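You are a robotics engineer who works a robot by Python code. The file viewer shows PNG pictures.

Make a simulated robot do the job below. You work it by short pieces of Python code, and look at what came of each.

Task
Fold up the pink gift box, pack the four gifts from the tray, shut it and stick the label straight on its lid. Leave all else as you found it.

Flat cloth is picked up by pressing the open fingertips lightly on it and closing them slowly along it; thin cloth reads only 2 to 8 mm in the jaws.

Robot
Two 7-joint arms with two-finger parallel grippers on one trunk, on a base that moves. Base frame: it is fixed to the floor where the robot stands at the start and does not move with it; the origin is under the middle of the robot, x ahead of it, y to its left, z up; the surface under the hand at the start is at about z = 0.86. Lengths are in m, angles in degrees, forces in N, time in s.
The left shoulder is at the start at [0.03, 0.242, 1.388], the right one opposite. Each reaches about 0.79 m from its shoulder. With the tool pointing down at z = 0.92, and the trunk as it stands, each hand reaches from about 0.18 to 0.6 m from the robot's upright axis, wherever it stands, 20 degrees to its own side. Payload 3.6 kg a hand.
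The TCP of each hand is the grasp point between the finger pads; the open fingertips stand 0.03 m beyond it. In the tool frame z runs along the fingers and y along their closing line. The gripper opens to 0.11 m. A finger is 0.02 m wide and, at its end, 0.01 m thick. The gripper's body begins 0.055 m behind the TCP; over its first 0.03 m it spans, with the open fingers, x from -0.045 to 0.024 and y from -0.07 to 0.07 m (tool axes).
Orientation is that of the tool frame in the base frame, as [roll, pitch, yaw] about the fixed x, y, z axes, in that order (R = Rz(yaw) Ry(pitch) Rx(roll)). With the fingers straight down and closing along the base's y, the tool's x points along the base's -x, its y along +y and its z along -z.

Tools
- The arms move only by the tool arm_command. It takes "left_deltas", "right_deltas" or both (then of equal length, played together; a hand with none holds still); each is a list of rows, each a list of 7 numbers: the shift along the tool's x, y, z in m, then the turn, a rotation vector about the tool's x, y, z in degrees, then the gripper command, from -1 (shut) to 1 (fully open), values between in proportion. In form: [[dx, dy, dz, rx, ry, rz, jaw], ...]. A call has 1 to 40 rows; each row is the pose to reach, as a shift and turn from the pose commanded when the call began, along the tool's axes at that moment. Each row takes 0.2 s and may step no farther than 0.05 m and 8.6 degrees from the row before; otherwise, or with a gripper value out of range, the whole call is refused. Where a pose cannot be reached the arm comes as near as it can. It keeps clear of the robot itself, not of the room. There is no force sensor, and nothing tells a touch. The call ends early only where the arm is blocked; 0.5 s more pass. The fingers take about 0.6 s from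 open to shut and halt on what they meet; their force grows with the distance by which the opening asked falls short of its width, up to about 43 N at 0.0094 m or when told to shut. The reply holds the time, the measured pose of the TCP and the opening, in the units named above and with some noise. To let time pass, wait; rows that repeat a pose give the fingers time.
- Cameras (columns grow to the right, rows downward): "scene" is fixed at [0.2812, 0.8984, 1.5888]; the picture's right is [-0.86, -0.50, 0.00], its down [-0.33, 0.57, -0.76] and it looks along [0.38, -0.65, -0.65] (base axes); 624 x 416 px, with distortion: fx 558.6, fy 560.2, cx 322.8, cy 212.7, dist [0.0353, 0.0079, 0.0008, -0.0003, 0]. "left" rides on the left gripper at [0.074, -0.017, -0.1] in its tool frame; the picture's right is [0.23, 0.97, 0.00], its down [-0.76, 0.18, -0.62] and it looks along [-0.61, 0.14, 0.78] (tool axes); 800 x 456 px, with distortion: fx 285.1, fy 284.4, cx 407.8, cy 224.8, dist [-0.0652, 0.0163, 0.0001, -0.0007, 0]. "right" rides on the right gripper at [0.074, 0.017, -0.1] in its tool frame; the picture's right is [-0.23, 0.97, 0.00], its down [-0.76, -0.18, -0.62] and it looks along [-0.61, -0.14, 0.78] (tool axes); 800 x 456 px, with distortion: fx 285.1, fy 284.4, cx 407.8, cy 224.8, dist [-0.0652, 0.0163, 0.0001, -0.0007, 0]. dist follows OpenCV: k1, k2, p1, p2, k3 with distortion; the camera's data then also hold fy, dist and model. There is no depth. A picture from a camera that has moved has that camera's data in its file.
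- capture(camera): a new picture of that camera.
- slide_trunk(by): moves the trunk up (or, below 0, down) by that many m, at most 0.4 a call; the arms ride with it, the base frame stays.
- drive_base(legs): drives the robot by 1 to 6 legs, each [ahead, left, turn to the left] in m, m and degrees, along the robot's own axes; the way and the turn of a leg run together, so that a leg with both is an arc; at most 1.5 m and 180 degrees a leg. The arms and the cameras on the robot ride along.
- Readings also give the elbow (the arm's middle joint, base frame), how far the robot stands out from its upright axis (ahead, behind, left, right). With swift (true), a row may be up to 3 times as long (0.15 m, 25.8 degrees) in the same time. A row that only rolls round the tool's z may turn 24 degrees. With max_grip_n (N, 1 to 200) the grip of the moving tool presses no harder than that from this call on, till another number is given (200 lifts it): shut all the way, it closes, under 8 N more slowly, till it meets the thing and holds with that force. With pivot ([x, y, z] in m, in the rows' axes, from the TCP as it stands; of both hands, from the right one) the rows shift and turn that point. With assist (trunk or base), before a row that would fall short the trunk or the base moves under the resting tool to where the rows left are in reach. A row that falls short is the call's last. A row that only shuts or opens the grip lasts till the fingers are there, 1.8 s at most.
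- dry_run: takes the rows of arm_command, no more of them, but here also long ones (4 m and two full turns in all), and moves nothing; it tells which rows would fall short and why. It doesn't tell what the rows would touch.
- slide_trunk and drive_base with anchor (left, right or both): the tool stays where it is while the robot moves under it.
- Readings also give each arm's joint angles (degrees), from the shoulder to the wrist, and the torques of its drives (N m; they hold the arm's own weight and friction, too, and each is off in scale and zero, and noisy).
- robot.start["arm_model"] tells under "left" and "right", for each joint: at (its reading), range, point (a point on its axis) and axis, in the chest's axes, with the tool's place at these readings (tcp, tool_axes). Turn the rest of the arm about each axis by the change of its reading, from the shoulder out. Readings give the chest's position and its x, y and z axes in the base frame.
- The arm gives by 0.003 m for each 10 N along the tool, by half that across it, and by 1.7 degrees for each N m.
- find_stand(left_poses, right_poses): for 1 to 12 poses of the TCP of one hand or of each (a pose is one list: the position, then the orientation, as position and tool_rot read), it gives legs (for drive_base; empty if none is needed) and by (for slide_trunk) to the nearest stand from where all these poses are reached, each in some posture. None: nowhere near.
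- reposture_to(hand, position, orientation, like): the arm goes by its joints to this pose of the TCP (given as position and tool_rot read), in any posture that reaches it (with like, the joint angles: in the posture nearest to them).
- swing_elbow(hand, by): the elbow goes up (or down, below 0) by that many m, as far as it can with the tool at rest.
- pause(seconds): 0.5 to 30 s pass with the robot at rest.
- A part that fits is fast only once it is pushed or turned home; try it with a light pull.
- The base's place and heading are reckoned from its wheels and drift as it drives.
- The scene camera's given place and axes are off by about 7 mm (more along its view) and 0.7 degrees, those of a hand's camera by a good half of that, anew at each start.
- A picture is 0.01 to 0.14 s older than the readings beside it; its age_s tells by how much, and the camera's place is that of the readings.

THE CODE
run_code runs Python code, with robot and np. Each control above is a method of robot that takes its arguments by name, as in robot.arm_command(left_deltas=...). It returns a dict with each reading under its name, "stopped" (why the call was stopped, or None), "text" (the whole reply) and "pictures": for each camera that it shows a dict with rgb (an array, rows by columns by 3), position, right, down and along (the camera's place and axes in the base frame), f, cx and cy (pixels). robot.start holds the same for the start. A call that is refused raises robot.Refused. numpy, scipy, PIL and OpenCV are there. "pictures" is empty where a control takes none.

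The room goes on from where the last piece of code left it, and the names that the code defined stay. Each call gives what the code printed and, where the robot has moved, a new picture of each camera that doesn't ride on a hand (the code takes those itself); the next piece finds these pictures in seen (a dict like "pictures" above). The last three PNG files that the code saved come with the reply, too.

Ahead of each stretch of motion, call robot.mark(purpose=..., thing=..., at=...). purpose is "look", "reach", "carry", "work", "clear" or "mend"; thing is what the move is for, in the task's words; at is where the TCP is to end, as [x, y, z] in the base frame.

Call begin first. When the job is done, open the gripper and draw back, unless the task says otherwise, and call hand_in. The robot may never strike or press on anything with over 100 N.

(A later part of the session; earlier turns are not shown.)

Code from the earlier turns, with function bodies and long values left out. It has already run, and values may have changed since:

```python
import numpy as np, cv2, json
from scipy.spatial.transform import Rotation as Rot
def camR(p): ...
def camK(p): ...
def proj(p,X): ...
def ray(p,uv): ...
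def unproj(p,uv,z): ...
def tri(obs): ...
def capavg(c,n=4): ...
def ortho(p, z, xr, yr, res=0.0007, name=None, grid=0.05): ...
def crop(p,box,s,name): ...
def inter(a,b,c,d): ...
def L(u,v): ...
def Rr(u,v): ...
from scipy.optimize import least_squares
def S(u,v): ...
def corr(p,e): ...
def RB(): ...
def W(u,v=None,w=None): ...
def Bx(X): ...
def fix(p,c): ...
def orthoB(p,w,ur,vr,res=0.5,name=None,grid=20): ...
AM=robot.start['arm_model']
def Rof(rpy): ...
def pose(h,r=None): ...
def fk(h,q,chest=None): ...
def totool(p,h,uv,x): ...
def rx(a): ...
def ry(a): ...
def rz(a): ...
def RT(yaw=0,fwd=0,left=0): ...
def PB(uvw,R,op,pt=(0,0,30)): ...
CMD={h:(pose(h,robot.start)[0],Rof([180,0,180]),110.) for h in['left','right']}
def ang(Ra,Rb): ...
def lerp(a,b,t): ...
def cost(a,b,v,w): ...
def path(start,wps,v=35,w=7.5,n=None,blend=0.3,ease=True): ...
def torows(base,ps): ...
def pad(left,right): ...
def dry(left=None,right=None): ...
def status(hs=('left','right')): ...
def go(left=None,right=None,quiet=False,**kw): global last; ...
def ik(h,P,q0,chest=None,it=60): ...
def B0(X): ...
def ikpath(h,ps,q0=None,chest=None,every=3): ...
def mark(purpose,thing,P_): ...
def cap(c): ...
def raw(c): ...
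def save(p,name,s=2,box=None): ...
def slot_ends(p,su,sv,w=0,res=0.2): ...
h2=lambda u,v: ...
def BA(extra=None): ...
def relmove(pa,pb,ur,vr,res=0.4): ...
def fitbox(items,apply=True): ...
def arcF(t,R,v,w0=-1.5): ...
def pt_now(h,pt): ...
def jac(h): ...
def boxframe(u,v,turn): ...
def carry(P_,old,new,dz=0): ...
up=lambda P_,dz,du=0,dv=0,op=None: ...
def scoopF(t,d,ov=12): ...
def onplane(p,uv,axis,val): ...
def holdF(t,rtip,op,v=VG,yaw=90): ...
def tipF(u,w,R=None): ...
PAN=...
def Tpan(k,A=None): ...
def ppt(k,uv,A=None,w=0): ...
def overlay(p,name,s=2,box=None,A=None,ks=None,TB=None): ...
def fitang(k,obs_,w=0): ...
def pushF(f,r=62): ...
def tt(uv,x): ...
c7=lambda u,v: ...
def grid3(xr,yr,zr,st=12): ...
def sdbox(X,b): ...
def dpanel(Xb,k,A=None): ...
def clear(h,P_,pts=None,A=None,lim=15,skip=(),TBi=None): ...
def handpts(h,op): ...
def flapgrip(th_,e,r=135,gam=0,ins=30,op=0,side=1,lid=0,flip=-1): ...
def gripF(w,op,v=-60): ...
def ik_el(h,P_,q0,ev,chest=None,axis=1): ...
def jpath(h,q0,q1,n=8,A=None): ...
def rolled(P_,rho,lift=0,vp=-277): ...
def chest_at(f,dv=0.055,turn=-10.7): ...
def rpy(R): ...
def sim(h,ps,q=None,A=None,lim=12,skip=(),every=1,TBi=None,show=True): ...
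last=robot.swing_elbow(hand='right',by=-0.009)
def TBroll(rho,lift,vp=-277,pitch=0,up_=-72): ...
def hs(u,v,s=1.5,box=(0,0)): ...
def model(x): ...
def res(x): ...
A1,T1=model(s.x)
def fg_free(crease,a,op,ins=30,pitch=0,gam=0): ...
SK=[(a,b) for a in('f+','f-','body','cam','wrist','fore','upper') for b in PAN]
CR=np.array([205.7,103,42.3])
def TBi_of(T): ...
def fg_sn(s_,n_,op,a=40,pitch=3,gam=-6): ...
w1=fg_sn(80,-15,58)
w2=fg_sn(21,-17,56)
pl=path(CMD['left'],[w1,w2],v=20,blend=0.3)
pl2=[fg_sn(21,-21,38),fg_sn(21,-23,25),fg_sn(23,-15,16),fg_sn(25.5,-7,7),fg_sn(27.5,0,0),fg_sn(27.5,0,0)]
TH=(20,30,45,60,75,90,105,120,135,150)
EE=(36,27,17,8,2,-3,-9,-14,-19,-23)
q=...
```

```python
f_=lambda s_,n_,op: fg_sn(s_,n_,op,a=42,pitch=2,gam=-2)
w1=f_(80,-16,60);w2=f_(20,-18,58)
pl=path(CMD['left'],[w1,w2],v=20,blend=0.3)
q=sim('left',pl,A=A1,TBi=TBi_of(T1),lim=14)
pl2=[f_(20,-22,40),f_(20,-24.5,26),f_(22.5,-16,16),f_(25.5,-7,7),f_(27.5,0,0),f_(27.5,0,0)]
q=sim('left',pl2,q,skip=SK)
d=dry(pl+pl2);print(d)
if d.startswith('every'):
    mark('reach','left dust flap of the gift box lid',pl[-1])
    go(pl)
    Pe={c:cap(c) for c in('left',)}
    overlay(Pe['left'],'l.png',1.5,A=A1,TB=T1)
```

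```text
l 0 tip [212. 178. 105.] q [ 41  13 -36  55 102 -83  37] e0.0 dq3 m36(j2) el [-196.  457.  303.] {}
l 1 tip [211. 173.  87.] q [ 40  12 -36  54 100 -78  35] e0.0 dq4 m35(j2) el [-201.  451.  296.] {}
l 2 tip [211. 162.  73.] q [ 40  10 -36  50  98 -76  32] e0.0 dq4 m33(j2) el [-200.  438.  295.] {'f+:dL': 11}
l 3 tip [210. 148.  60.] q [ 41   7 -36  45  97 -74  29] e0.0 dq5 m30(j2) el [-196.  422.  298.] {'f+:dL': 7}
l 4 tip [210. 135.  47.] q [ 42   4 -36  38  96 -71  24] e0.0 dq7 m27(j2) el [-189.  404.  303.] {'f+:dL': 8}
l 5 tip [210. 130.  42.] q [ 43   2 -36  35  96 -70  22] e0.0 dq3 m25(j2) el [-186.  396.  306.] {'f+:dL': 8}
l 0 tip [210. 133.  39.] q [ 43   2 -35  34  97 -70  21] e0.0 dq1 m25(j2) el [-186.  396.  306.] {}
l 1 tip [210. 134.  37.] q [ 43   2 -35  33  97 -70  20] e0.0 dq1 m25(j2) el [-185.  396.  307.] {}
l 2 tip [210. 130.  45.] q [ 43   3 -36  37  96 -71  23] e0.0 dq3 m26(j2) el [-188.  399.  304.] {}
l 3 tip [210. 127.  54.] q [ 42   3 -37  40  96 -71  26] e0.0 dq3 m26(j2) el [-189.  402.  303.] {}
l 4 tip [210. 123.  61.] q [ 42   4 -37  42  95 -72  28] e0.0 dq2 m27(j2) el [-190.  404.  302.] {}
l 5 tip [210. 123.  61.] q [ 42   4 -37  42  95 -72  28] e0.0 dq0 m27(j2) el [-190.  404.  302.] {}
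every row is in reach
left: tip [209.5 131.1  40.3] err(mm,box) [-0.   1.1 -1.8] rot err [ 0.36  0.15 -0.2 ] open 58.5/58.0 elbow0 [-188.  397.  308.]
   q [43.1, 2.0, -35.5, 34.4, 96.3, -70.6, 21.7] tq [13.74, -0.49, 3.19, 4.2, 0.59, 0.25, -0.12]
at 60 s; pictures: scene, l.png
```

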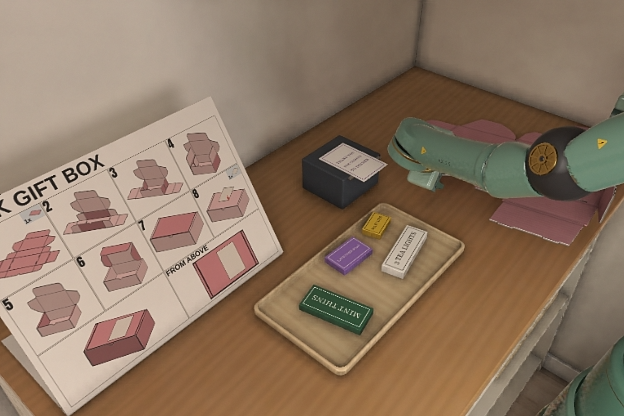

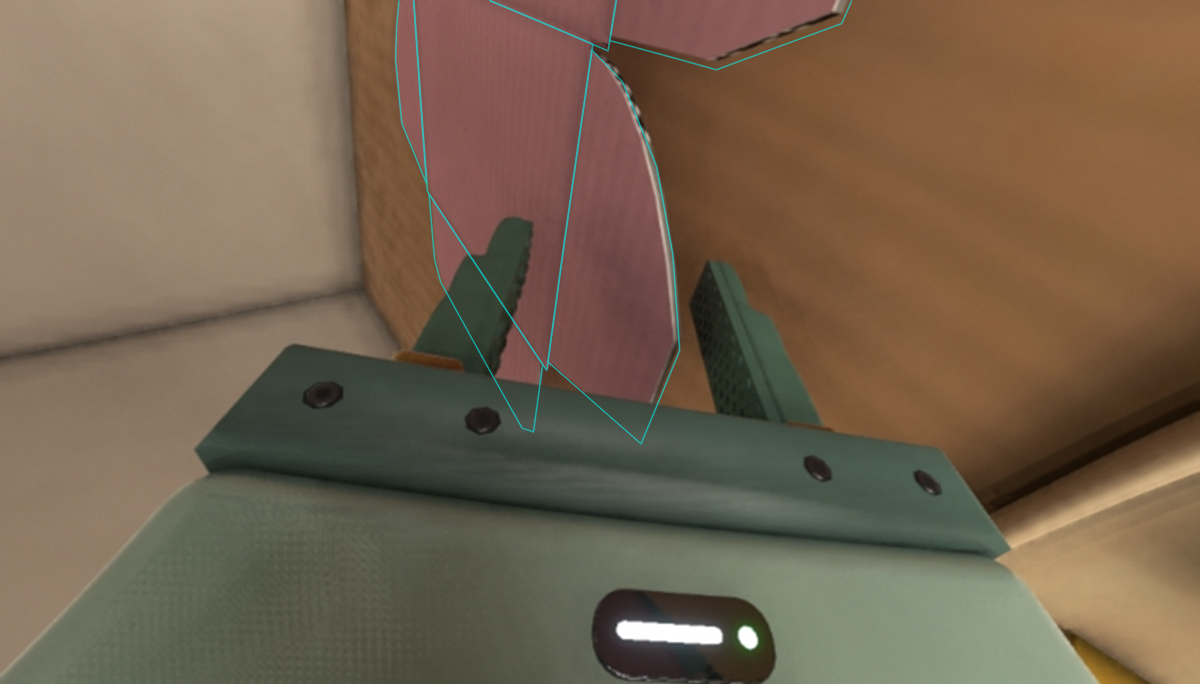

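```python
pl2=[up(P_,1.5,dv=-0.5) for P_ in pl2]
mark('work','left dust flap of the gift box lid: pinch it',pl2[-1])
go(pl2);status(['right'])
Pf={c:cap(c) for c in('left','right')}
A2=dict(A1,dL=33.6)
overlay(Pf['left'],'l.png',1.5,A=A2,TB=T1);overlay(Pf['right'],'r.png',1.5,A=A2,TB=T1)
```

```text
left: tip [209.8 124.6  62.4] err(mm,box) [-0.4  1.7  0.3] rot err [-0.14  0.34 -0.1 ] open 2.4/0.0 elbow0 [-188.  405.  302.]
   q [42.2, 3.6, -36.3, 41.3, 95.7, -72.3, 28.1] tq [13.7, -0.38, 2.78, 4.45, 0.71, 0.26, -0.15]
right: tip [-72.9 -64.2  61.8] err(mm,box) [0.8 1.4 0.1] rot err [ 0.3  -0.1  -0.13] open 2.3/0.0 elbow0 [-463. -142.  217.]
   q [-14.0, 11.3, -5.0, 124.2, 151.6, 131.1, 51.2] tq [3.38, 1.36, 0.58, 6.01, 0.19, 0.03, -0.17]
at 62 s; pictures: scene, l.png, r.png
```

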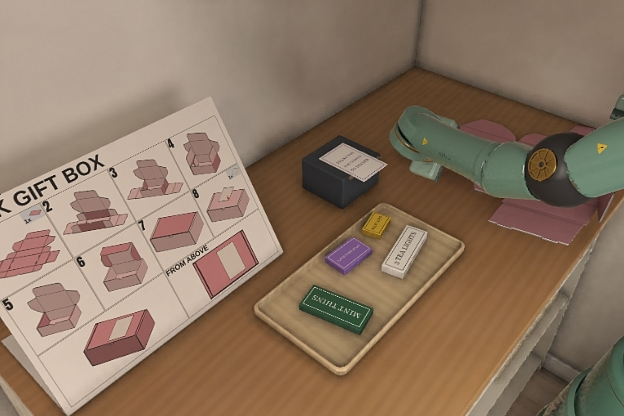

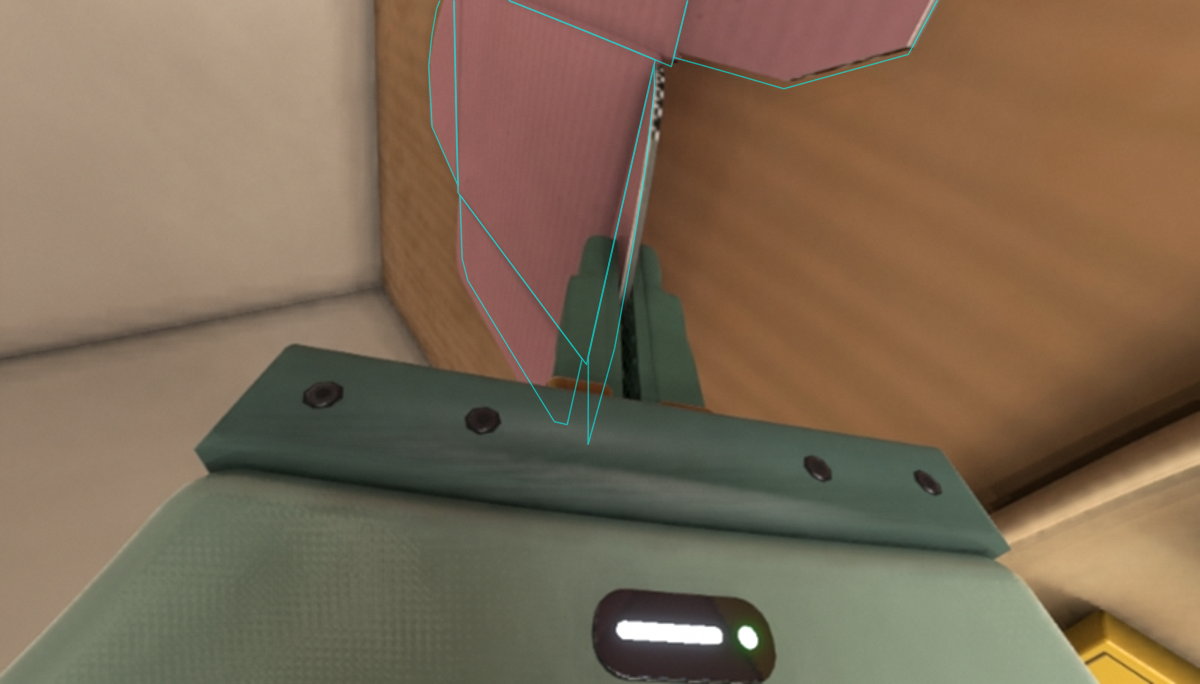

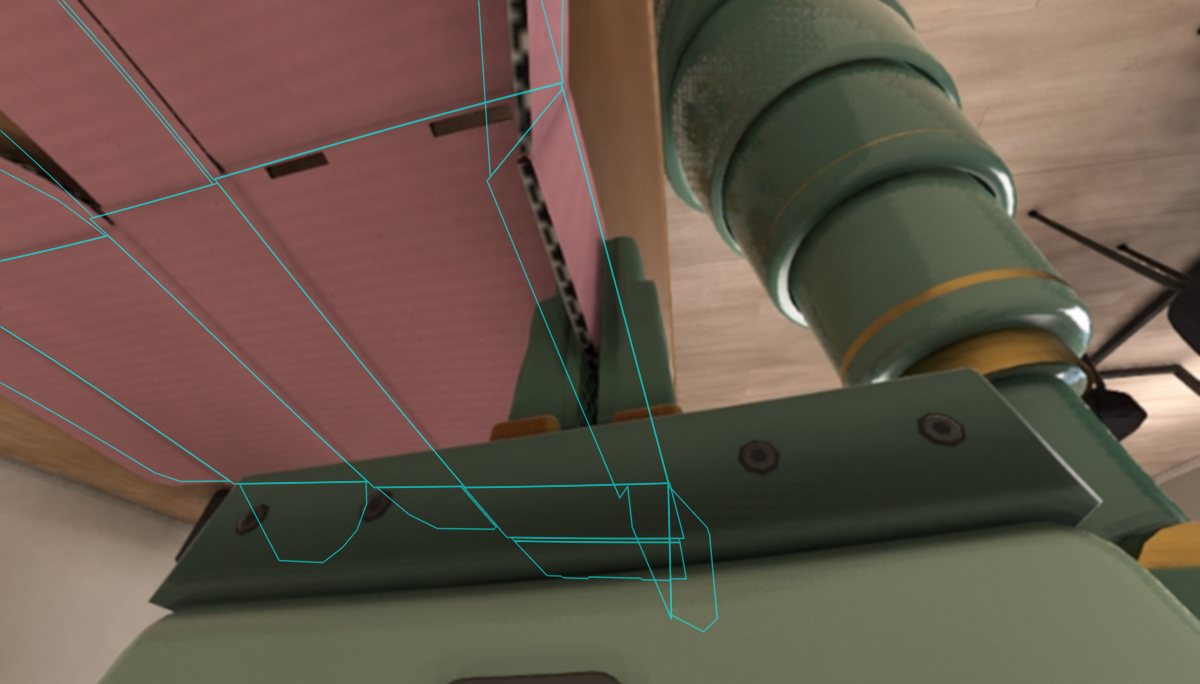

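```python
def TBfull(rho=0,lift=0,pitch=0,dv=0,du=0):
    T=TBroll(rho,lift,pitch=pitch);return lambda X:T(X)+[du,dv,0]
def poseT(P_,T):
    o=T(np.zeros((1,3)))[0];M=(T(np.eye(3))-o).T
    return (W(T(Bx(P_[0])[None])[0]),RB()@M@RB().T@P_[1],P_[2])
FG=dict(r=139.5,gam=-2,ins=27.5)
def Bp(th_,e,T=None,dr=0,lid=0,op=0):
    P_,A=flapgrip(th_,e,r=FG['r']-dr,gam=FG['gam'],ins=FG['ins'],lid=lid,op=op)
    if T: P_=poseT(P_,T)
    return up(P_,1.5,dv=-1),A
P_,A=Bp(0,33.6,TBfull(8.4,9.3,4.6,1));c=CMD['left']
print('model vs cmd',((P_[0]-c[0])@RB()*1000).round(1),np.degrees(Rot.from_matrix(P_[1]@c[1].T).as_rotvec()@RB()).round(1))
pl=[];pr=[];As=[]
gA=CMD['right'];gB=gripF(20.3,0,v=-60.5)
for f in(0.12,0.38,0.66,0.9,1):
    P_,A=Bp(0,33.6+f*7,TBfull(8.4*(1-f),9.3*(1-f),4.6-13.1*f,1));pl.append(P_);As.append(A)
    pr.append(lerp(gA,gB,f))
for (ua,wa,op),(ph,th_,e) in zip([(-71,20,30),(-60,18,50),(-52,11,50),(-52,3,50),(-52,-3,50),(-52,-5.5,50)],[(8.5,0,40.5),(8.5,0,40.5),(8.3,1,40),(4,10,38.5),(1,17,37),(0,22,34.5)]):
    pr.append(PB([ua,-60,wa],RT(90),op));P_,A=Bp(th_,e,TBfull(pitch=-ph,dv=1));pl.append(P_);As.append(A)
eof=lambda t:np.interp(t,(20,30,45,60,75,90,105,120,135,150,155),(36,27,17,8,2,-3,-9,-14,-19,-23,-24))
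for th_ in(27,32,38,44,50,56,62,68,74,80,85,88):
    P_,A=Bp(th_,eof(th_),TBfull(dv=1));pl.append(P_);As.append(A);pr.append(pr[-1])
sim('left',pl,A=As,skip=[(a_,b) for a_ in('f+','f-') for b in('dL',)],lim=12,every=2)
sim('right',pr[:11],skip=[(a_,b) for a_ in('f+','f-') for b in('F','base','table')],every=2)
print(dry(pl,pr))
```

```text
model vs cmd [ 2.  -0.1 -0.7] [0.  2.6 0.7]
l 1 tip [211. 122.  61.] q [ 41   4 -37  44  94 -70  27] e0.0 dq4 m27(j2) el [-195.  407.  297.] {}
l 3 tip [207. 123.  61.] q [ 36   7 -37  53  90 -64  24] e0.0 dq4 m30(j2) el [-215.  421.  280.] {}
l 5 tip [206. 124.  60.] q [ 35   7 -37  55  90 -63  23] e0.0 dq0 m30(j2) el [-220.  424.  277.] {}
l 7 tip [205. 124.  62.] q [ 34   8 -36  55  90 -63  22] e0.0 dq1 m31(j2) el [-222.  425.  275.] {}
l 9 tip [200. 125.  62.] q [ 29   9 -34  61  89 -56  11] e0.0 dq5 m32(j2) el [-246.  433.  259.] {}
l 11 tip [191. 127.  76.] q [ 24   9 -29  63  98 -55  -7] e0.0 dq12 m32(j2) el [-269.  436.  247.] {}
l 13 tip [176. 128.  95.] q [ 20   8 -23  64 109 -60 -27] e0.0 dq10 m31(j2) el [-288.  432.  238.] {}
l 15 tip [157. 129. 112.] q [ 17   6 -19  63 119 -68 -43] e0.0 dq8 m29(j2) el [-298.  426.  233.] {}
l 17 tip [135. 130. 126.] q [ 17   5 -16  62 126 -78 -55] e0.0 dq6 m28(j2) el [-302.  422.  231.] {}
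l 19 tip [110. 130. 136.] q [ 15   5 -15  64 129 -85 -65] e0.0 dq5 m28(j2) el [-311.  422.  228.] {}
l 21 tip [ 86. 130. 140.] q [ 13   5 -15  67 130 -90 -73] e0.0 dq4 m28(j2) el [-322.  422.  225.] {}
l 22 tip [ 79. 130. 141.] q [ 12   5 -15  68 130 -91 -75] e0.0 dq2 m28(j2) el [-325.  423.  224.] {}
r 1 tip [-74. -64.  46.] q [-15  10  -7 122 148 127  53] e0.0 dq2 m16(j5) el [-466. -134.  221.] {}
r 3 tip [-74. -61.  24.] q [-15   8 -10 118 143 122  56] e0.0 dq2 m21(j5) el [-469. -120.  220.] {}
r 5 tip [-71. -60.  20.] q [-13   8 -12 116 141 125  56] e0.0 dq4 m23(j5) el [-458. -121.  218.] {}
r 7 tip [-52. -60.  11.] q [-10   7 -11 111 142 123  56] e0.0 dq3 m22(j5) el [-440. -114.  215.] {}
r 9 tip [-52. -60.  -3.] q [-10   5 -10 109 143 119  56] e0.0 dq2 m21(j5) el [-442. -107.  214.] {'body:F': 6}
r 10 tip [-52. -60.  -5.] q [-10   5 -10 108 143 118  57] e0.0 dq1 m21(j5) el [-443. -106.  214.] {'body:F': 3}
every row is in reach
at 62 s; pictures: scene
```

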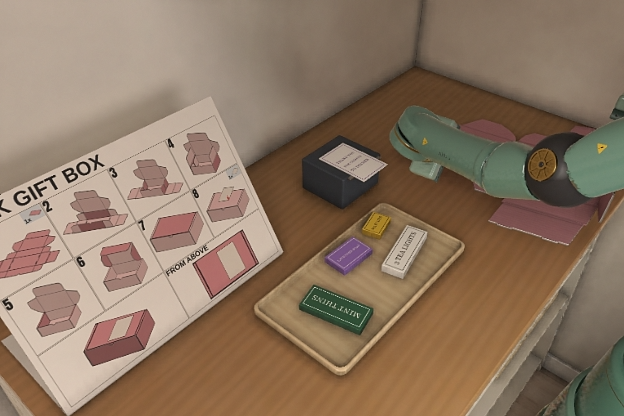

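```python
mark('work','back wall of the pink gift box: fold it up',pl[14])
go(pl[:15],pr[:15])
Pg={c:cap(c) for c in('left','right')}
overlay(Pg['left'],'l.png',1.5,A=As[14],TB=TBfull(dv=1));overlay(Pg['right'],'r.png',1.5,A=As[14],TB=TBfull(dv=1))
```

```text
left: tip [167.9 131.4 103.7] err(mm,box) [ 0.5  2.4 -0. ] rot err [ 0.08 -0.12  0.28] open 2.4/0.0 elbow0 [-297.  427.  235.]
   q [18.3, 6.6, -19.8, 63.7, 114.1, -64.3, -35.6] tq [11.19, -0.66, 2.58, 5.73, 1.31, -0.12, -0.05]
right: tip [-49.6 -56.5  -0.4] err(mm,box) [2.  3.4 5.1] rot err [ 0.1  -0.8  -0.11] open 49.8/50.0 elbow0 [-449.  -88.  213.]
   q [-10.6, 1.3, -7.4, 109.2, 139.8, 118.3, 52.7] tq [1.5, -0.35, 0.68, 1.68, -0.14, -0.16, 0.01]
at 65 s; pictures: scene, l.png, r.png
```

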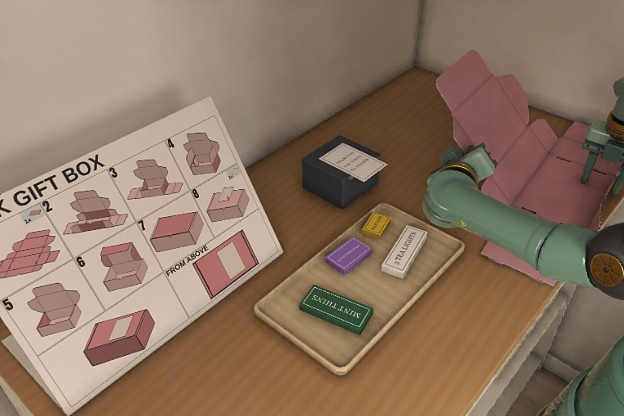

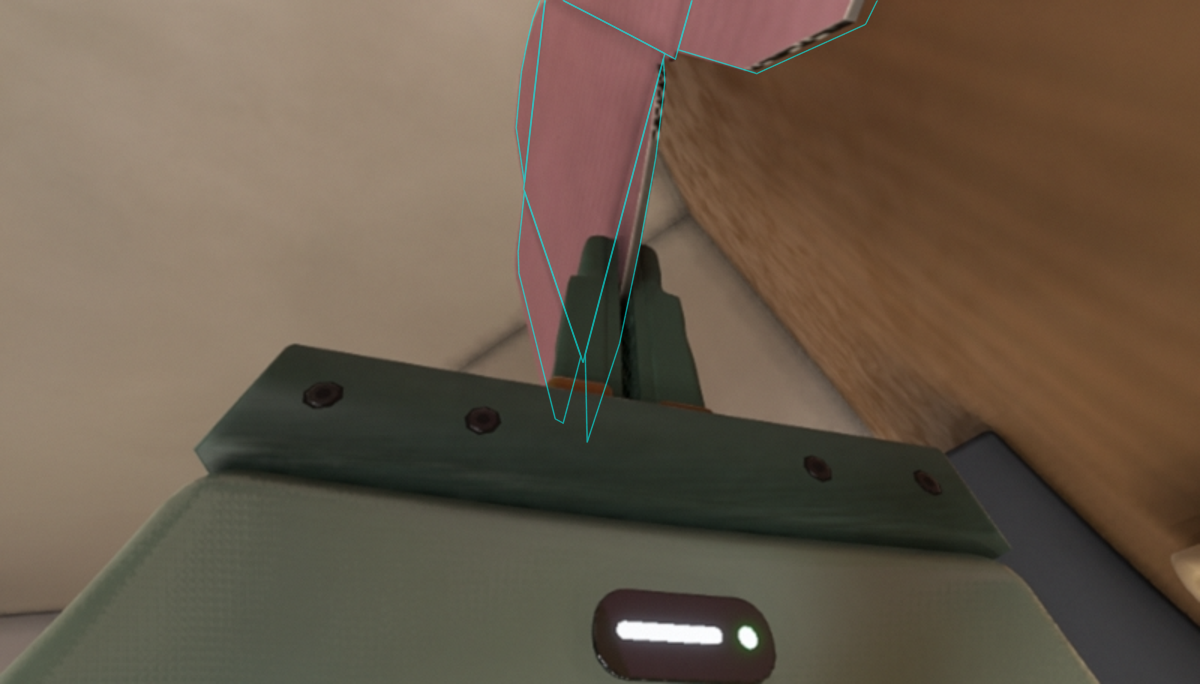

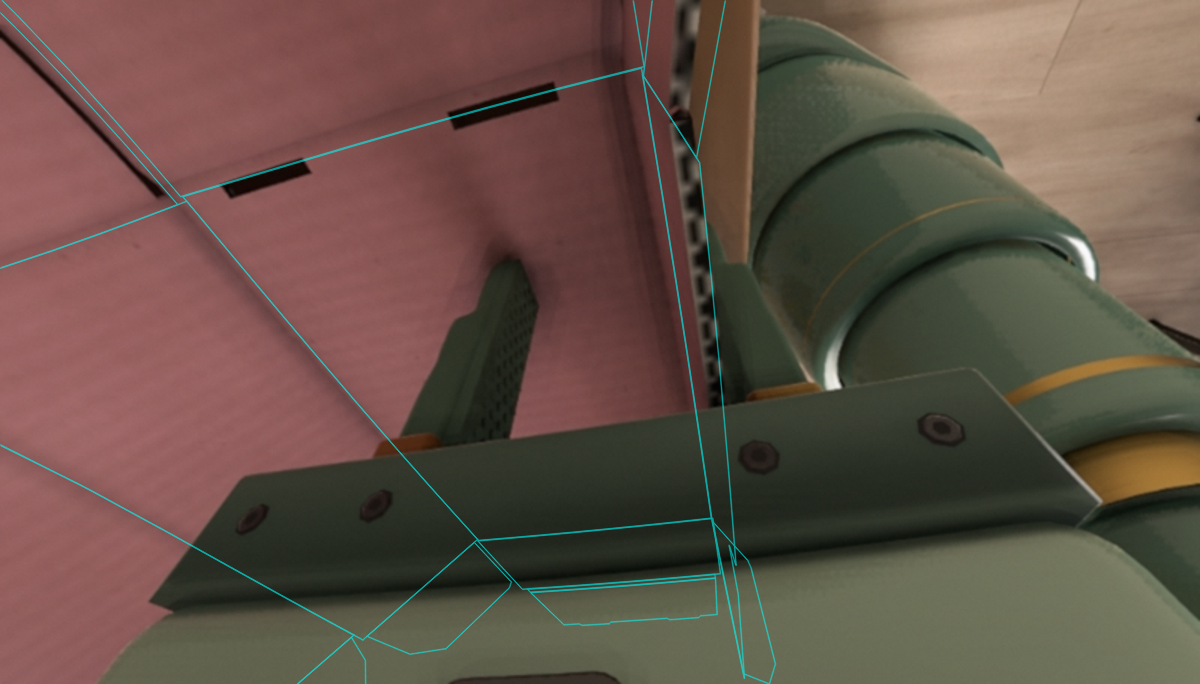

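```python
def fitgen(O,x0,build,prior=None,show=True):
    "O: [(pic,panel,flat uv,px)], build(x)->(A,T)"
    def res(x):
        A,T=build(x);r=np.concatenate([proj(p,W(T(ppt(k,uv,A))[0]))-px for p,k,uv,px in O])
        return np.r_[r,prior(x)] if prior else r
    s=least_squares(res,x0)
    if show: print(s.x.round(1),'res',s.fun.round(1))
    return s.x
def Tplanar(du,dv,yaw,pitch=0,dw=0):
    return lambda X:((X-[-72,0,0])@ry(pitch).T+[-72,0,0])@rz(yaw).T+[du,dv,dw]
O=[(Pg['right'],'base',(-52,-106.6),hs(556,92)),(Pg['right'],'base',(-23,-106.6),hs(451,121)),(Pg['right'],'base',(23,-106.6),hs(308,166)),(Pg['right'],'base',(52,-106.6),hs(225,191)),
   (Pg['left'],'eBL',(144.3,152.6),hs(750,66)),(Pg['left'],'eBL',(131.3,176.8),hs(850,20)),(Pg['left'],'B',(149.5,102.5),hs(660,58))]
x=fitgen(O,[0,0,0,0,44],lambda x:(dict(As[14],B=x[4]),Tplanar(*x[:4])),lambda x:[0.3*(x[4]-44),1.0*x[3]])
A3=dict(As[14],B=x[4]);T3=Tplanar(*x[:4])
print(T3(ppt('dL',(72+139,130),A3)))
overlay(Pg['left'],'l.png',1.5,A=A3,TB=T3);overlay(Pg['right'],'r.png',1.5,A=A3,TB=T3);overlay(cap('scene'),'s.png',4,(420,30,624,300),A=A3,TB=T3)
```

```text
[ 0.8 -3.6  1.  -0.9 41.3] res [-1.  -0.7  0.3 -0.  -0.5 -0.1  1.7  0.4 -0.9  3.2 -0.1 -0.9  1.1 -2.4
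 -0.8 -0.9]
[[168.07730611 127.97056622 101.60278755]]
at 65 s; pictures: l.png, r.png, s.png
```

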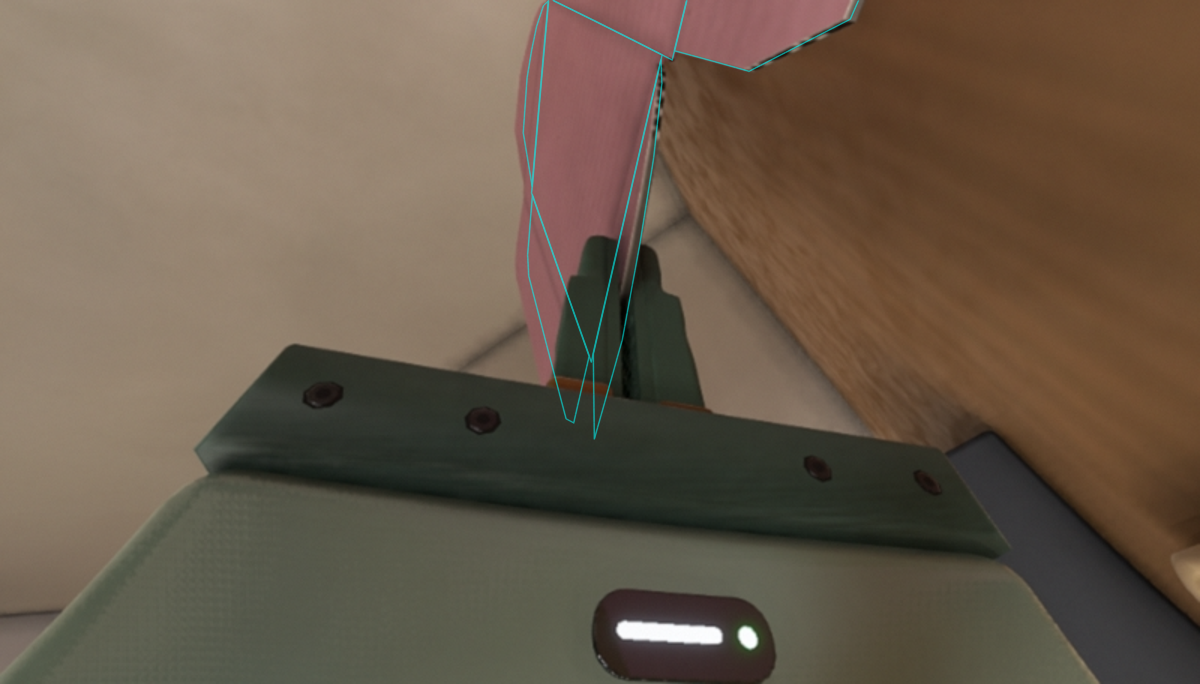

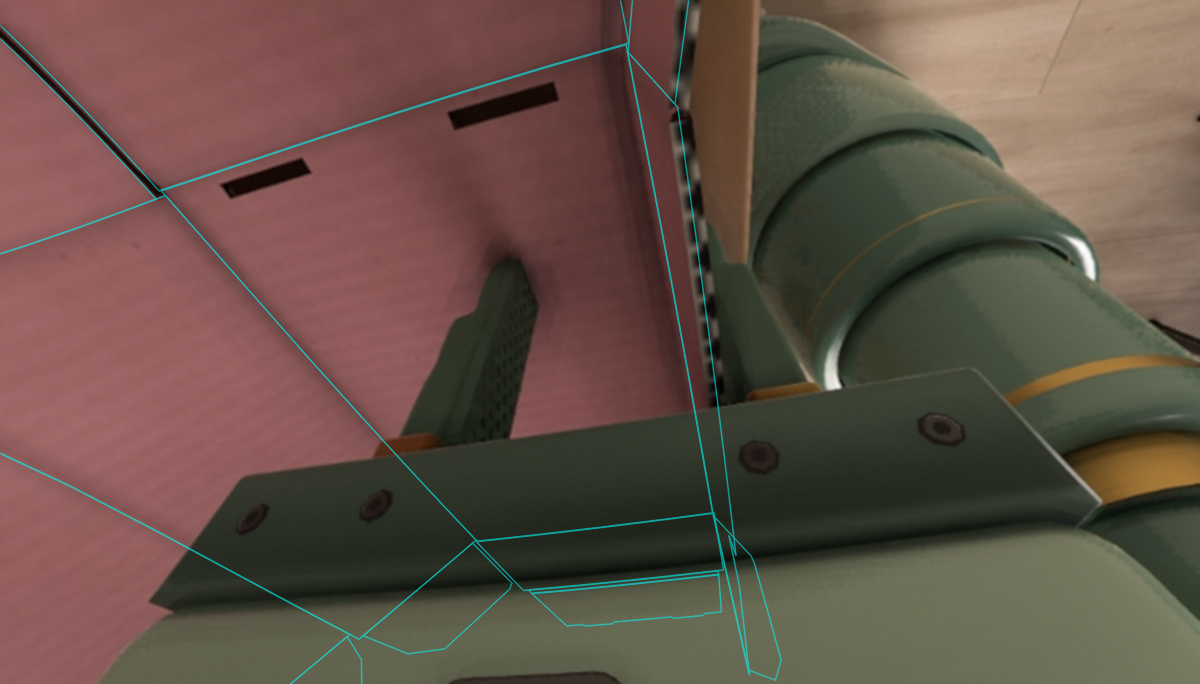

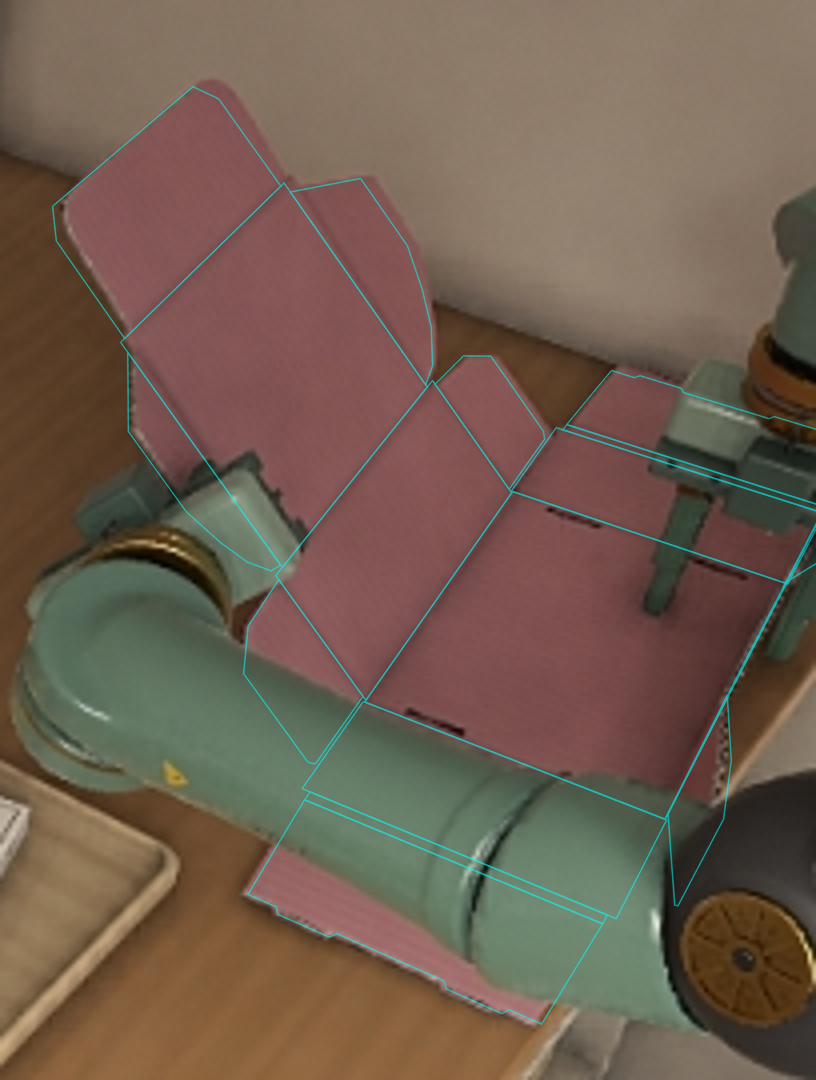

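```python
TB_=Tplanar(0.5,-1.5,0.7)
FG['r']=139
pl=[];As=[]
for th_,dr in((48,0.2),(54,0.6),(61,1),(68,1.4),(75,1.8),(82,2.2),(88,2.5),(91,2.5)):
    P_,A=Bp(th_,eof(th_),TB_,dr=dr);pl.append(P_);As.append(A)
sim('left',pl,A=As,skip=[(a_,b) for a_ in('f+','f-') for b in('dL',)],lim=12,every=2)
print(dry(pl))
mark('work','back wall of the pink gift box: fold it up',pl[-1])
go(pl);status(['right'])
Ph={c:cap(c) for c in('left','right','scene')}
overlay(Ph['left'],'l.png',1.5,A=As[-1],TB=TB_);overlay(Ph['right'],'r.png',1.5,A=As[-1],TB=TB_);overlay(Ph['scene'],'s.png',4,(420,30,624,300),A=As[-1],TB=TB_)
```

```text
l 1 tip [149. 129. 116.] q [ 16   5 -17  63 121 -71 -48] e0.0 dq7 m28(j2) el [-304.  421.  232.] {}
l 3 tip [121. 129. 130.] q [ 15   5 -15  63 127 -81 -60] e0.0 dq6 m28(j2) el [-311.  419.  229.] {}
l 5 tip [ 91. 129. 137.] q [ 13   5 -14  66 129 -88 -71] e0.0 dq5 m28(j2) el [-322.  419.  225.] {}
l 7 tip [ 71. 128. 138.] q [ 11   5 -14  69 129 -92 -77] e0.0 dq2 m28(j2) el [-330.  419.  223.] {}
every row is in reach
left: tip [ 71.7 131.1 139. ] err(mm,box) [0.3 2.8 1.2] rot err [ 0.37 -0.27  0.41] open 2.4/0.0 elbow0 [-333.  421.  222.]
   q [11.0, 4.9, -13.9, 69.5, 129.0, -91.7, -77.1] tq [6.65, 0.09, 0.02, 3.96, 0.43, -0.29, -0.14]
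right: tip [-50.  -56.3  -0.5] err(mm,box) [1.6 3.7 5. ] rot err [-0.   -0.7  -0.11] open 49.9/50.0 elbow0 [-447.  -87.  214.]
   q [-10.5, 1.3, -7.3, 109.0, 139.7, 118.3, 52.7] tq [1.2, -0.07, 0.24, 3.09, 0.01, -0.16, -0.01]
at 67 s; pictures: scene, l.png, r.png, s.png
```

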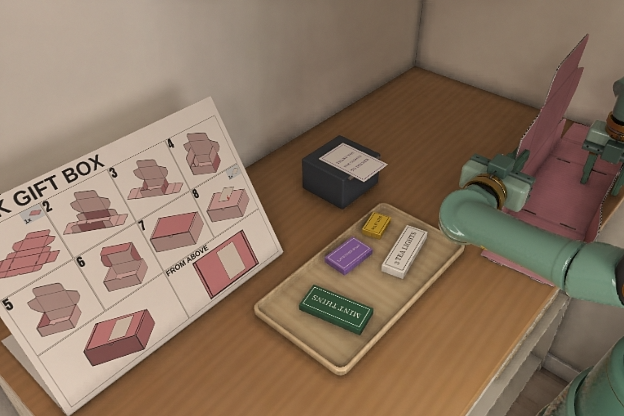

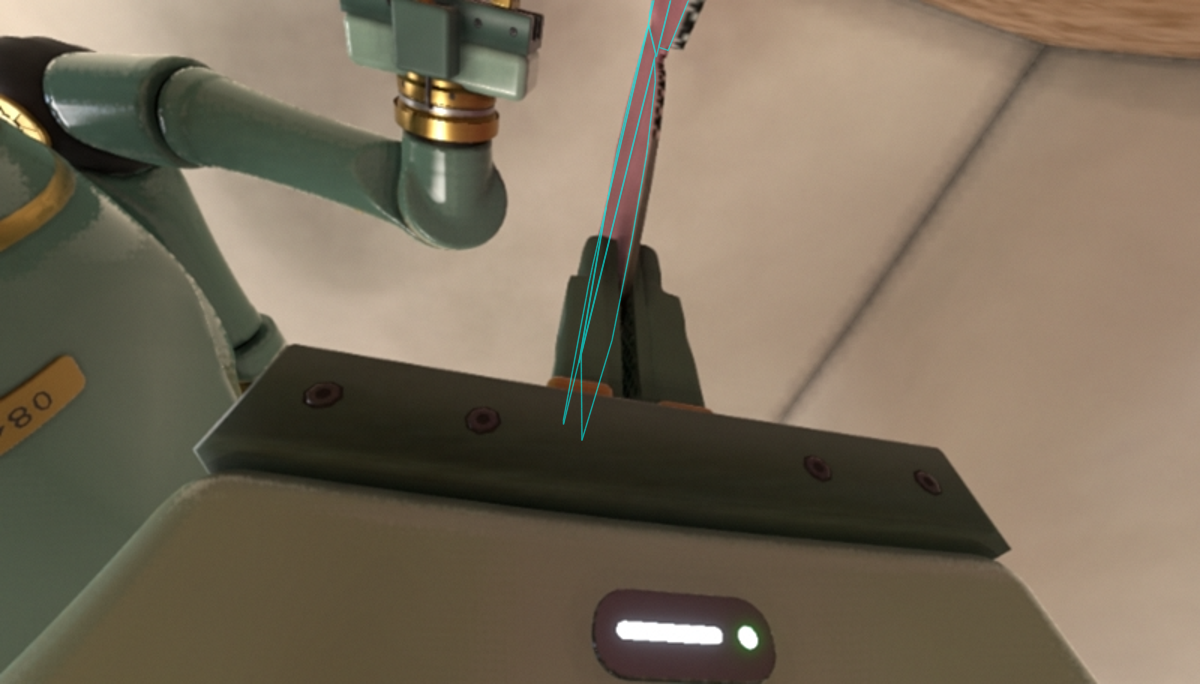

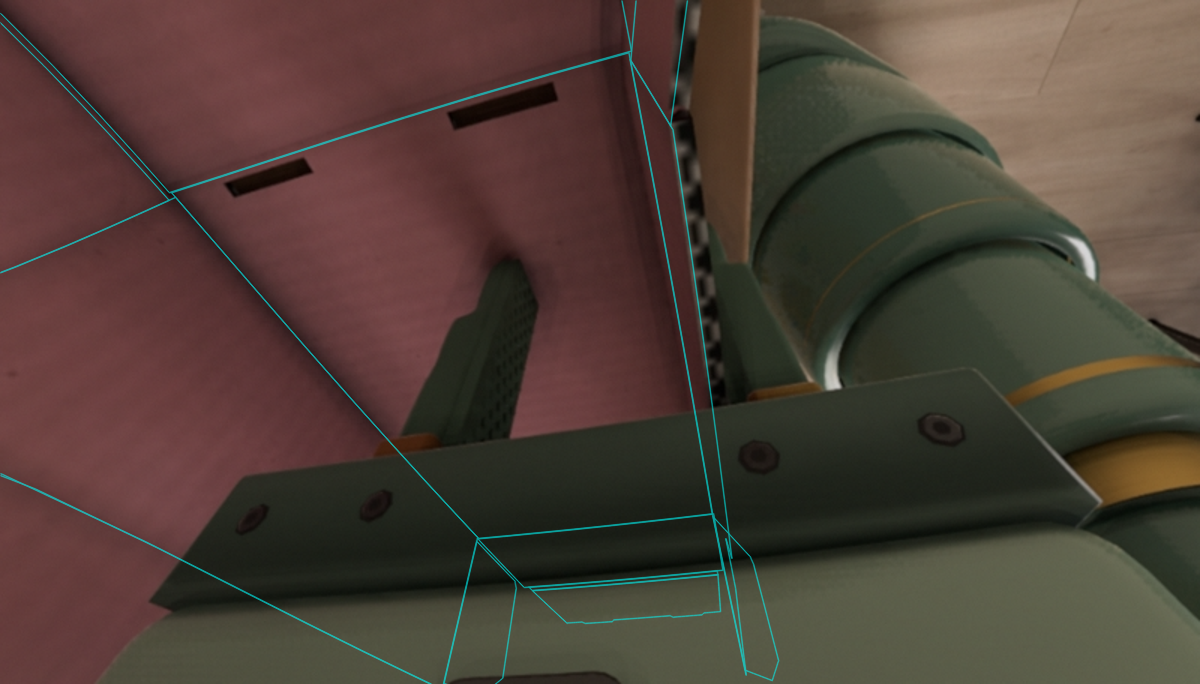

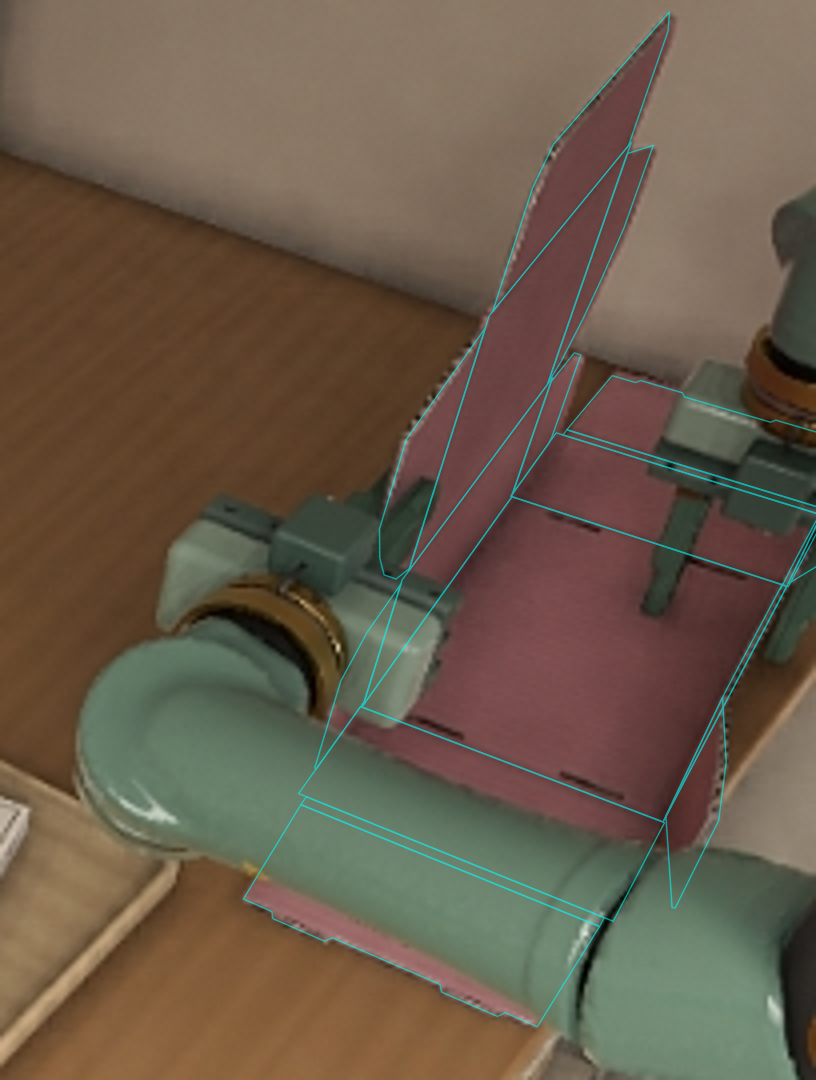

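```python
from scipy.spatial import cKDTree
def armcloud(h,P_,pts):
    X=np.vstack([P_[0]+v@P_[1].T/1000 for v in handpts(h,P_[2]).values()]);r=np.zeros(len(X))
    f=np.linspace(pts[3],pts[5],14);return np.vstack([X,f]),np.r_[r,np.full(14,0.05)]
def sim2(pl,pr,A=None,skl=(),skr=(),lim=12,every=1,ql=None,qr=None,TBi=None):
    pl,pr=pad(pl,pr);n=len(pl or pr)
    pl=pl or [CMD['left']]*n;pr=pr or [CMD['right']]*n
    q={'left':np.array(last['left_joint angles'] if ql is None else ql,float),'right':np.array(last['right_joint angles'] if qr is None else qr,float)}
    for i in range(n):
        o=f'{i:2d}';cl=[];bad=False
        for h,ps,sk in(('left',pl,skl),('right',pr,skr)):
            q1,e,pts=ik(h,ps[i],q[h]);dq=np.abs(q1-q[h]).max();q[h]=q1;rg=np.array(AM[h]['range']);mg=np.minimum(q1-rg[:,0],rg[:,1]-q1)
            Ai=A[min(i,len(A)-1)] if isinstance(A,list) else A
            Ti=TBi[min(i,len(TBi)-1)] if isinstance(TBi,list) else TBi
            c=clear(h,ps[i],pts,Ai,lim,sk,Ti);cl.append(armcloud(h,ps[i],pts))
            if e>1e-3 or any(v<2 for v in c.values()): bad=True
            o+=f" |{h[0].upper()} {Bx(ps[i][0]+ps[i][1]@[0,0,.03]).round(0).astype(int)} e{e*1000:.0f} dq{dq:.0f} m{mg.min():.0f}j{mg.argmin()+1} el{B0(pts[3])[1]:.0f} {c}"
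        D=np.linalg.norm(cl[0][0][:,None]-cl[1][0][None],axis=2)-cl[0][1][:,None]-cl[1][1][None]
        if i%every==every-1 or i==n-1 or bad or D.min()<0.02: print(o,f'hh{D.min()*1000:.0f}')
    return q['left'],q['right']
g4=PB([-56,-60,90],RT(90),44);g5=PB([-150,-150,94],RT(90),30)
pr=path(CMD['right'],[PB([-53,-60,60],RT(90),50),g4,g5],v=38,blend=0.3)
seq=[(91,3.5),(91,4.5),(91,4.5),(92,4.5),(95,4.5),(100,4.5),(106,4.5),(113,4.5),(120,4.5),(127,4.5),(134,4),(140,4),(145,3.5),(148,3.5),(148,3.5)]
pl=[];As=[]
for th_,dr in seq:
    P_,A=Bp(th_,eof(th_),TB_,dr=dr);pl.append(P_);As.append(A)
sim2(pl,pr,As,skl=[(a_,'dL') for a_ in('f+','f-')])
print(dry(pl,pr))
```

```text
 0 |L [ 71 128 137] e0 dq1 m27j2 el419 {} |R [-52 -60  12] e0 dq5 m25j5 el-95 {'f+:F': 1, 'f-:base': 12} hh148
 1 |L [ 71 128 136] e0 dq0 m27j2 el418 {'cam:tray': 12} |R [-53 -60  44] e0 dq10 m27j4 el-114 {'f+:F': 1} hh149
 2 |L [ 71 128 136] e0 dq0 m27j2 el418 {'cam:tray': 12} |R [-55 -60  75] e0 dq11 m19j6 el-139 {'f+:F': 1} hh152
 3 |L [ 69 128 136] e0 dq1 m27j2 el419 {} |R [-72 -75  90] e0 dq5 m15j6 el-162 {} hh173
 4 |L [ 63 128 136] e0 dq2 m28j2 el419 {} |R [-95 -97  92] e0 dq5 m13j4 el-170 {} hh200
 5 |L [ 52 128 135] e0 dq3 m28j2 el420 {} |R [-118 -119   93] e0 dq6 m10j4 el-174 {} hh225
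 6 |L [ 39 127 132] e0 dq4 m28j2 el421 {} |R [-141 -141   94] e0 dq7 m8j4 el-175 {} hh249
 7 |L [ 24 127 128] e0 dq5 m28j2 el421 {} |R [-150 -150   94] e0 dq3 m7j4 el-174 {} hh256
 8 |L [ 10 127 122] e0 dq5 m28j2 el421 {} |R [-150 -150   94] e0 dq0 m7j4 el-174 {} hh252
 9 |L [ -3 126 114] e0 dq5 m28j2 el420 {} |R [-150 -150   94] e0 dq0 m7j4 el-174 {'body:tuck': 3} hh247
10 |L [-16 126 105] e0 dq5 m28j2 el419 {} |R [-150 -150   94] e0 dq0 m7j4 el-174 {'body:tuck': 8} hh244
11 |L [-26 125  96] e0 dq5 m27j2 el416 {} |R [-150 -150   94] e0 dq0 m7j4 el-174 {'body:tuck': 9} hh243
12 |L [-34 125  88] e0 dq4 m27j2 el413 {} |R [-150 -150   94] e0 dq0 m7j4 el-174 {} hh243
13 |L [-38 125  83] e0 dq3 m26j2 el411 {} |R [-150 -150   94] e0 dq0 m7j4 el-174 {} hh244
14 |L [-38 125  83] e0 dq0 m26j2 el411 {} |R [-150 -150   94] e0 dq0 m7j4 el-174 {} hh244
every row is in reach
at 67 s; pictures: scene
```

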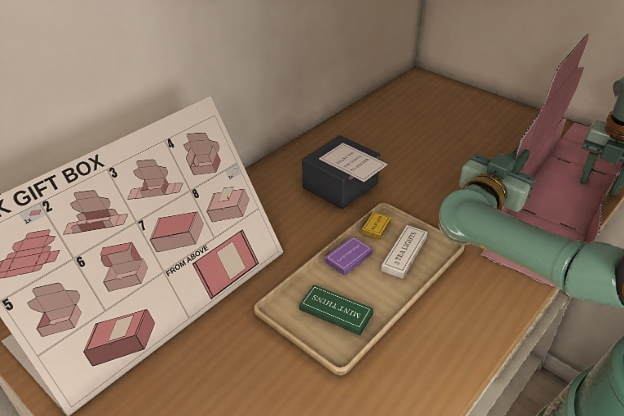

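```python
g5=PB([-172,-152,100],RT(68),30)
pr=path(CMD['right'],[PB([-57,-60,40],RT(90),50),PB([-64,-62,92],RT(88),44),g5],v=38,blend=0.3)
sim2(pl,pr,As,skl=[(a_,'dL') for a_ in('f+','f-')],lim=20)
print(dry(pl,pr))
```

```text
0 |L [ 71 128 137] e0 dq1 m27j2 el419 {'cam:tray': 13} |R [-54 -60  13] e0 dq5 m25j5 el-95 {'f+:table': 15, 'f+:base': 15, 'f+:F': 2, 'f-:table': 15, 'f-:base': 13} hh148
 1 |L [ 71 128 136] e0 dq0 m27j2 el418 {'cam:tray': 12} |R [-58 -60  46] e0 dq11 m26j4 el-115 {'f+:F': 6} hh151
 2 |L [ 71 128 136] e0 dq0 m27j2 el418 {'cam:tray': 12} |R [-62 -62  79] e0 dq12 m18j6 el-142 {'f+:F': 9} hh158
 3 |L [ 69 128 136] e0 dq1 m27j2 el419 {'cam:tray': 12} |R [-85 -80  93] e0 dq6 m14j4 el-159 {'f-:F': 19} hh187
 4 |L [ 63 128 136] e0 dq2 m28j2 el419 {'cam:tray': 13} |R [-111 -101   95] e0 dq6 m10j4 el-159 {'f-:F': 19} hh219
 5 |L [ 52 128 135] e0 dq3 m28j2 el420 {'cam:tray': 14} |R [-136 -122   97] e0 dq7 m7j4 el-154 {} hh250
 6 |L [ 39 127 132] e0 dq4 m28j2 el421 {'cam:tray': 17} |R [-162 -143   99] e0 dq8 m4j4 el-143 {} hh280
 7 |L [ 24 127 128] e0 dq5 m28j2 el421 {'cam:tray': 19} |R [-172 -152  100] e0 dq3 m3j4 el-138 {} hh289
 8 |L [ 10 127 122] e0 dq5 m28j2 el421 {} |R [-172 -152  100] e0 dq0 m3j4 el-138 {} hh285
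 9 |L [ -3 126 114] e0 dq5 m28j2 el420 {} |R [-172 -152  100] e0 dq0 m3j4 el-138 {} hh280
10 |L [-16 126 105] e0 dq5 m28j2 el419 {} |R [-172 -152  100] e0 dq0 m3j4 el-138 {} hh276
11 |L [-26 125  96] e0 dq5 m27j2 el416 {} |R [-172 -152  100] e0 dq0 m3j4 el-138 {} hh274
12 |L [-34 125  88] e0 dq4 m27j2 el413 {} |R [-172 -152  100] e0 dq0 m3j4 el-138 {} hh272
13 |L [-38 125  83] e0 dq3 m26j2 el411 {} |R [-172 -152  100] e0 dq0 m3j4 el-138 {} hh272
14 |L [-38 125  83] e0 dq0 m26j2 el411 {} |R [-172 -152  100] e0 dq0 m3j4 el-138 {} hh272
every row is in reach
at 67 s; pictures: scene
```

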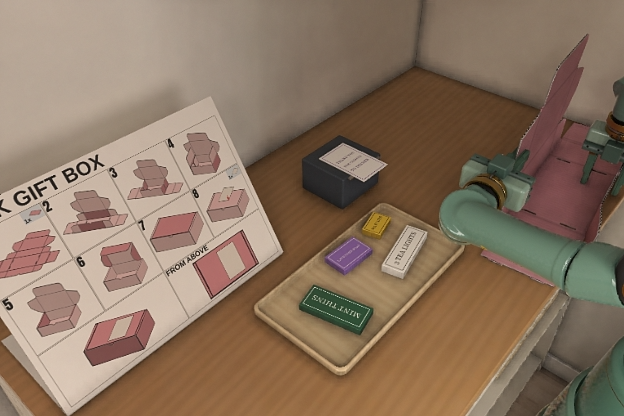

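```python
g5=PB([-168,-152,94],RT(68),30)
pr=path(CMD['right'],[PB([-57,-60,40],RT(90),50),PB([-64,-62,92],RT(88),44),g5],v=38,blend=0.3)
d=dry(pl,pr);print(d);assert d.startswith('every')
mark('work','back wall of the pink gift box: over-bend its crease',pl[11])
go(pl[:12],pr)
Pi={c:cap(c) for c in('left','right','scene')}
overlay(Pi['left'],'l.png',1.5,A=As[11],TB=TB_);overlay(Pi['right'],'r.png',1.5,A=As[11],TB=TB_);overlay(Pi['scene'],'s.png',4,(420,30,624,300),A=As[11],TB=TB_)
```

```text
every row is in reach
left: tip [-26.4 126.5  98. ] err(mm,box) [-0.5  1.5  1.1] rot err [-1.32 -0.11 -0.21] open 2.5/0.0 elbow0 [-387.  417.  215.]
   q [0.7, 4.7, -15.3, 85.0, 113.0, -100.1, -113.1] tq [4.36, 1.93, 1.58, 3.17, -0.42, 0.08, 0.05]
right: tip [-166.8 -150.2   94.8] err(mm,box) [1.1 1.8 0.8] rot err [ 0.02 -0.22  0.09] open 30.4/30.0 elbow0 [-547. -135.  247.]
   q [-30.0, 8.3, 12.7, 139.6, 140.4, 140.2, 51.1] tq [-1.44, 2.05, 1.37, 5.59, -0.03, -0.13, -0.09]
at 70 s; pictures: scene, l.png, r.png, s.png
```

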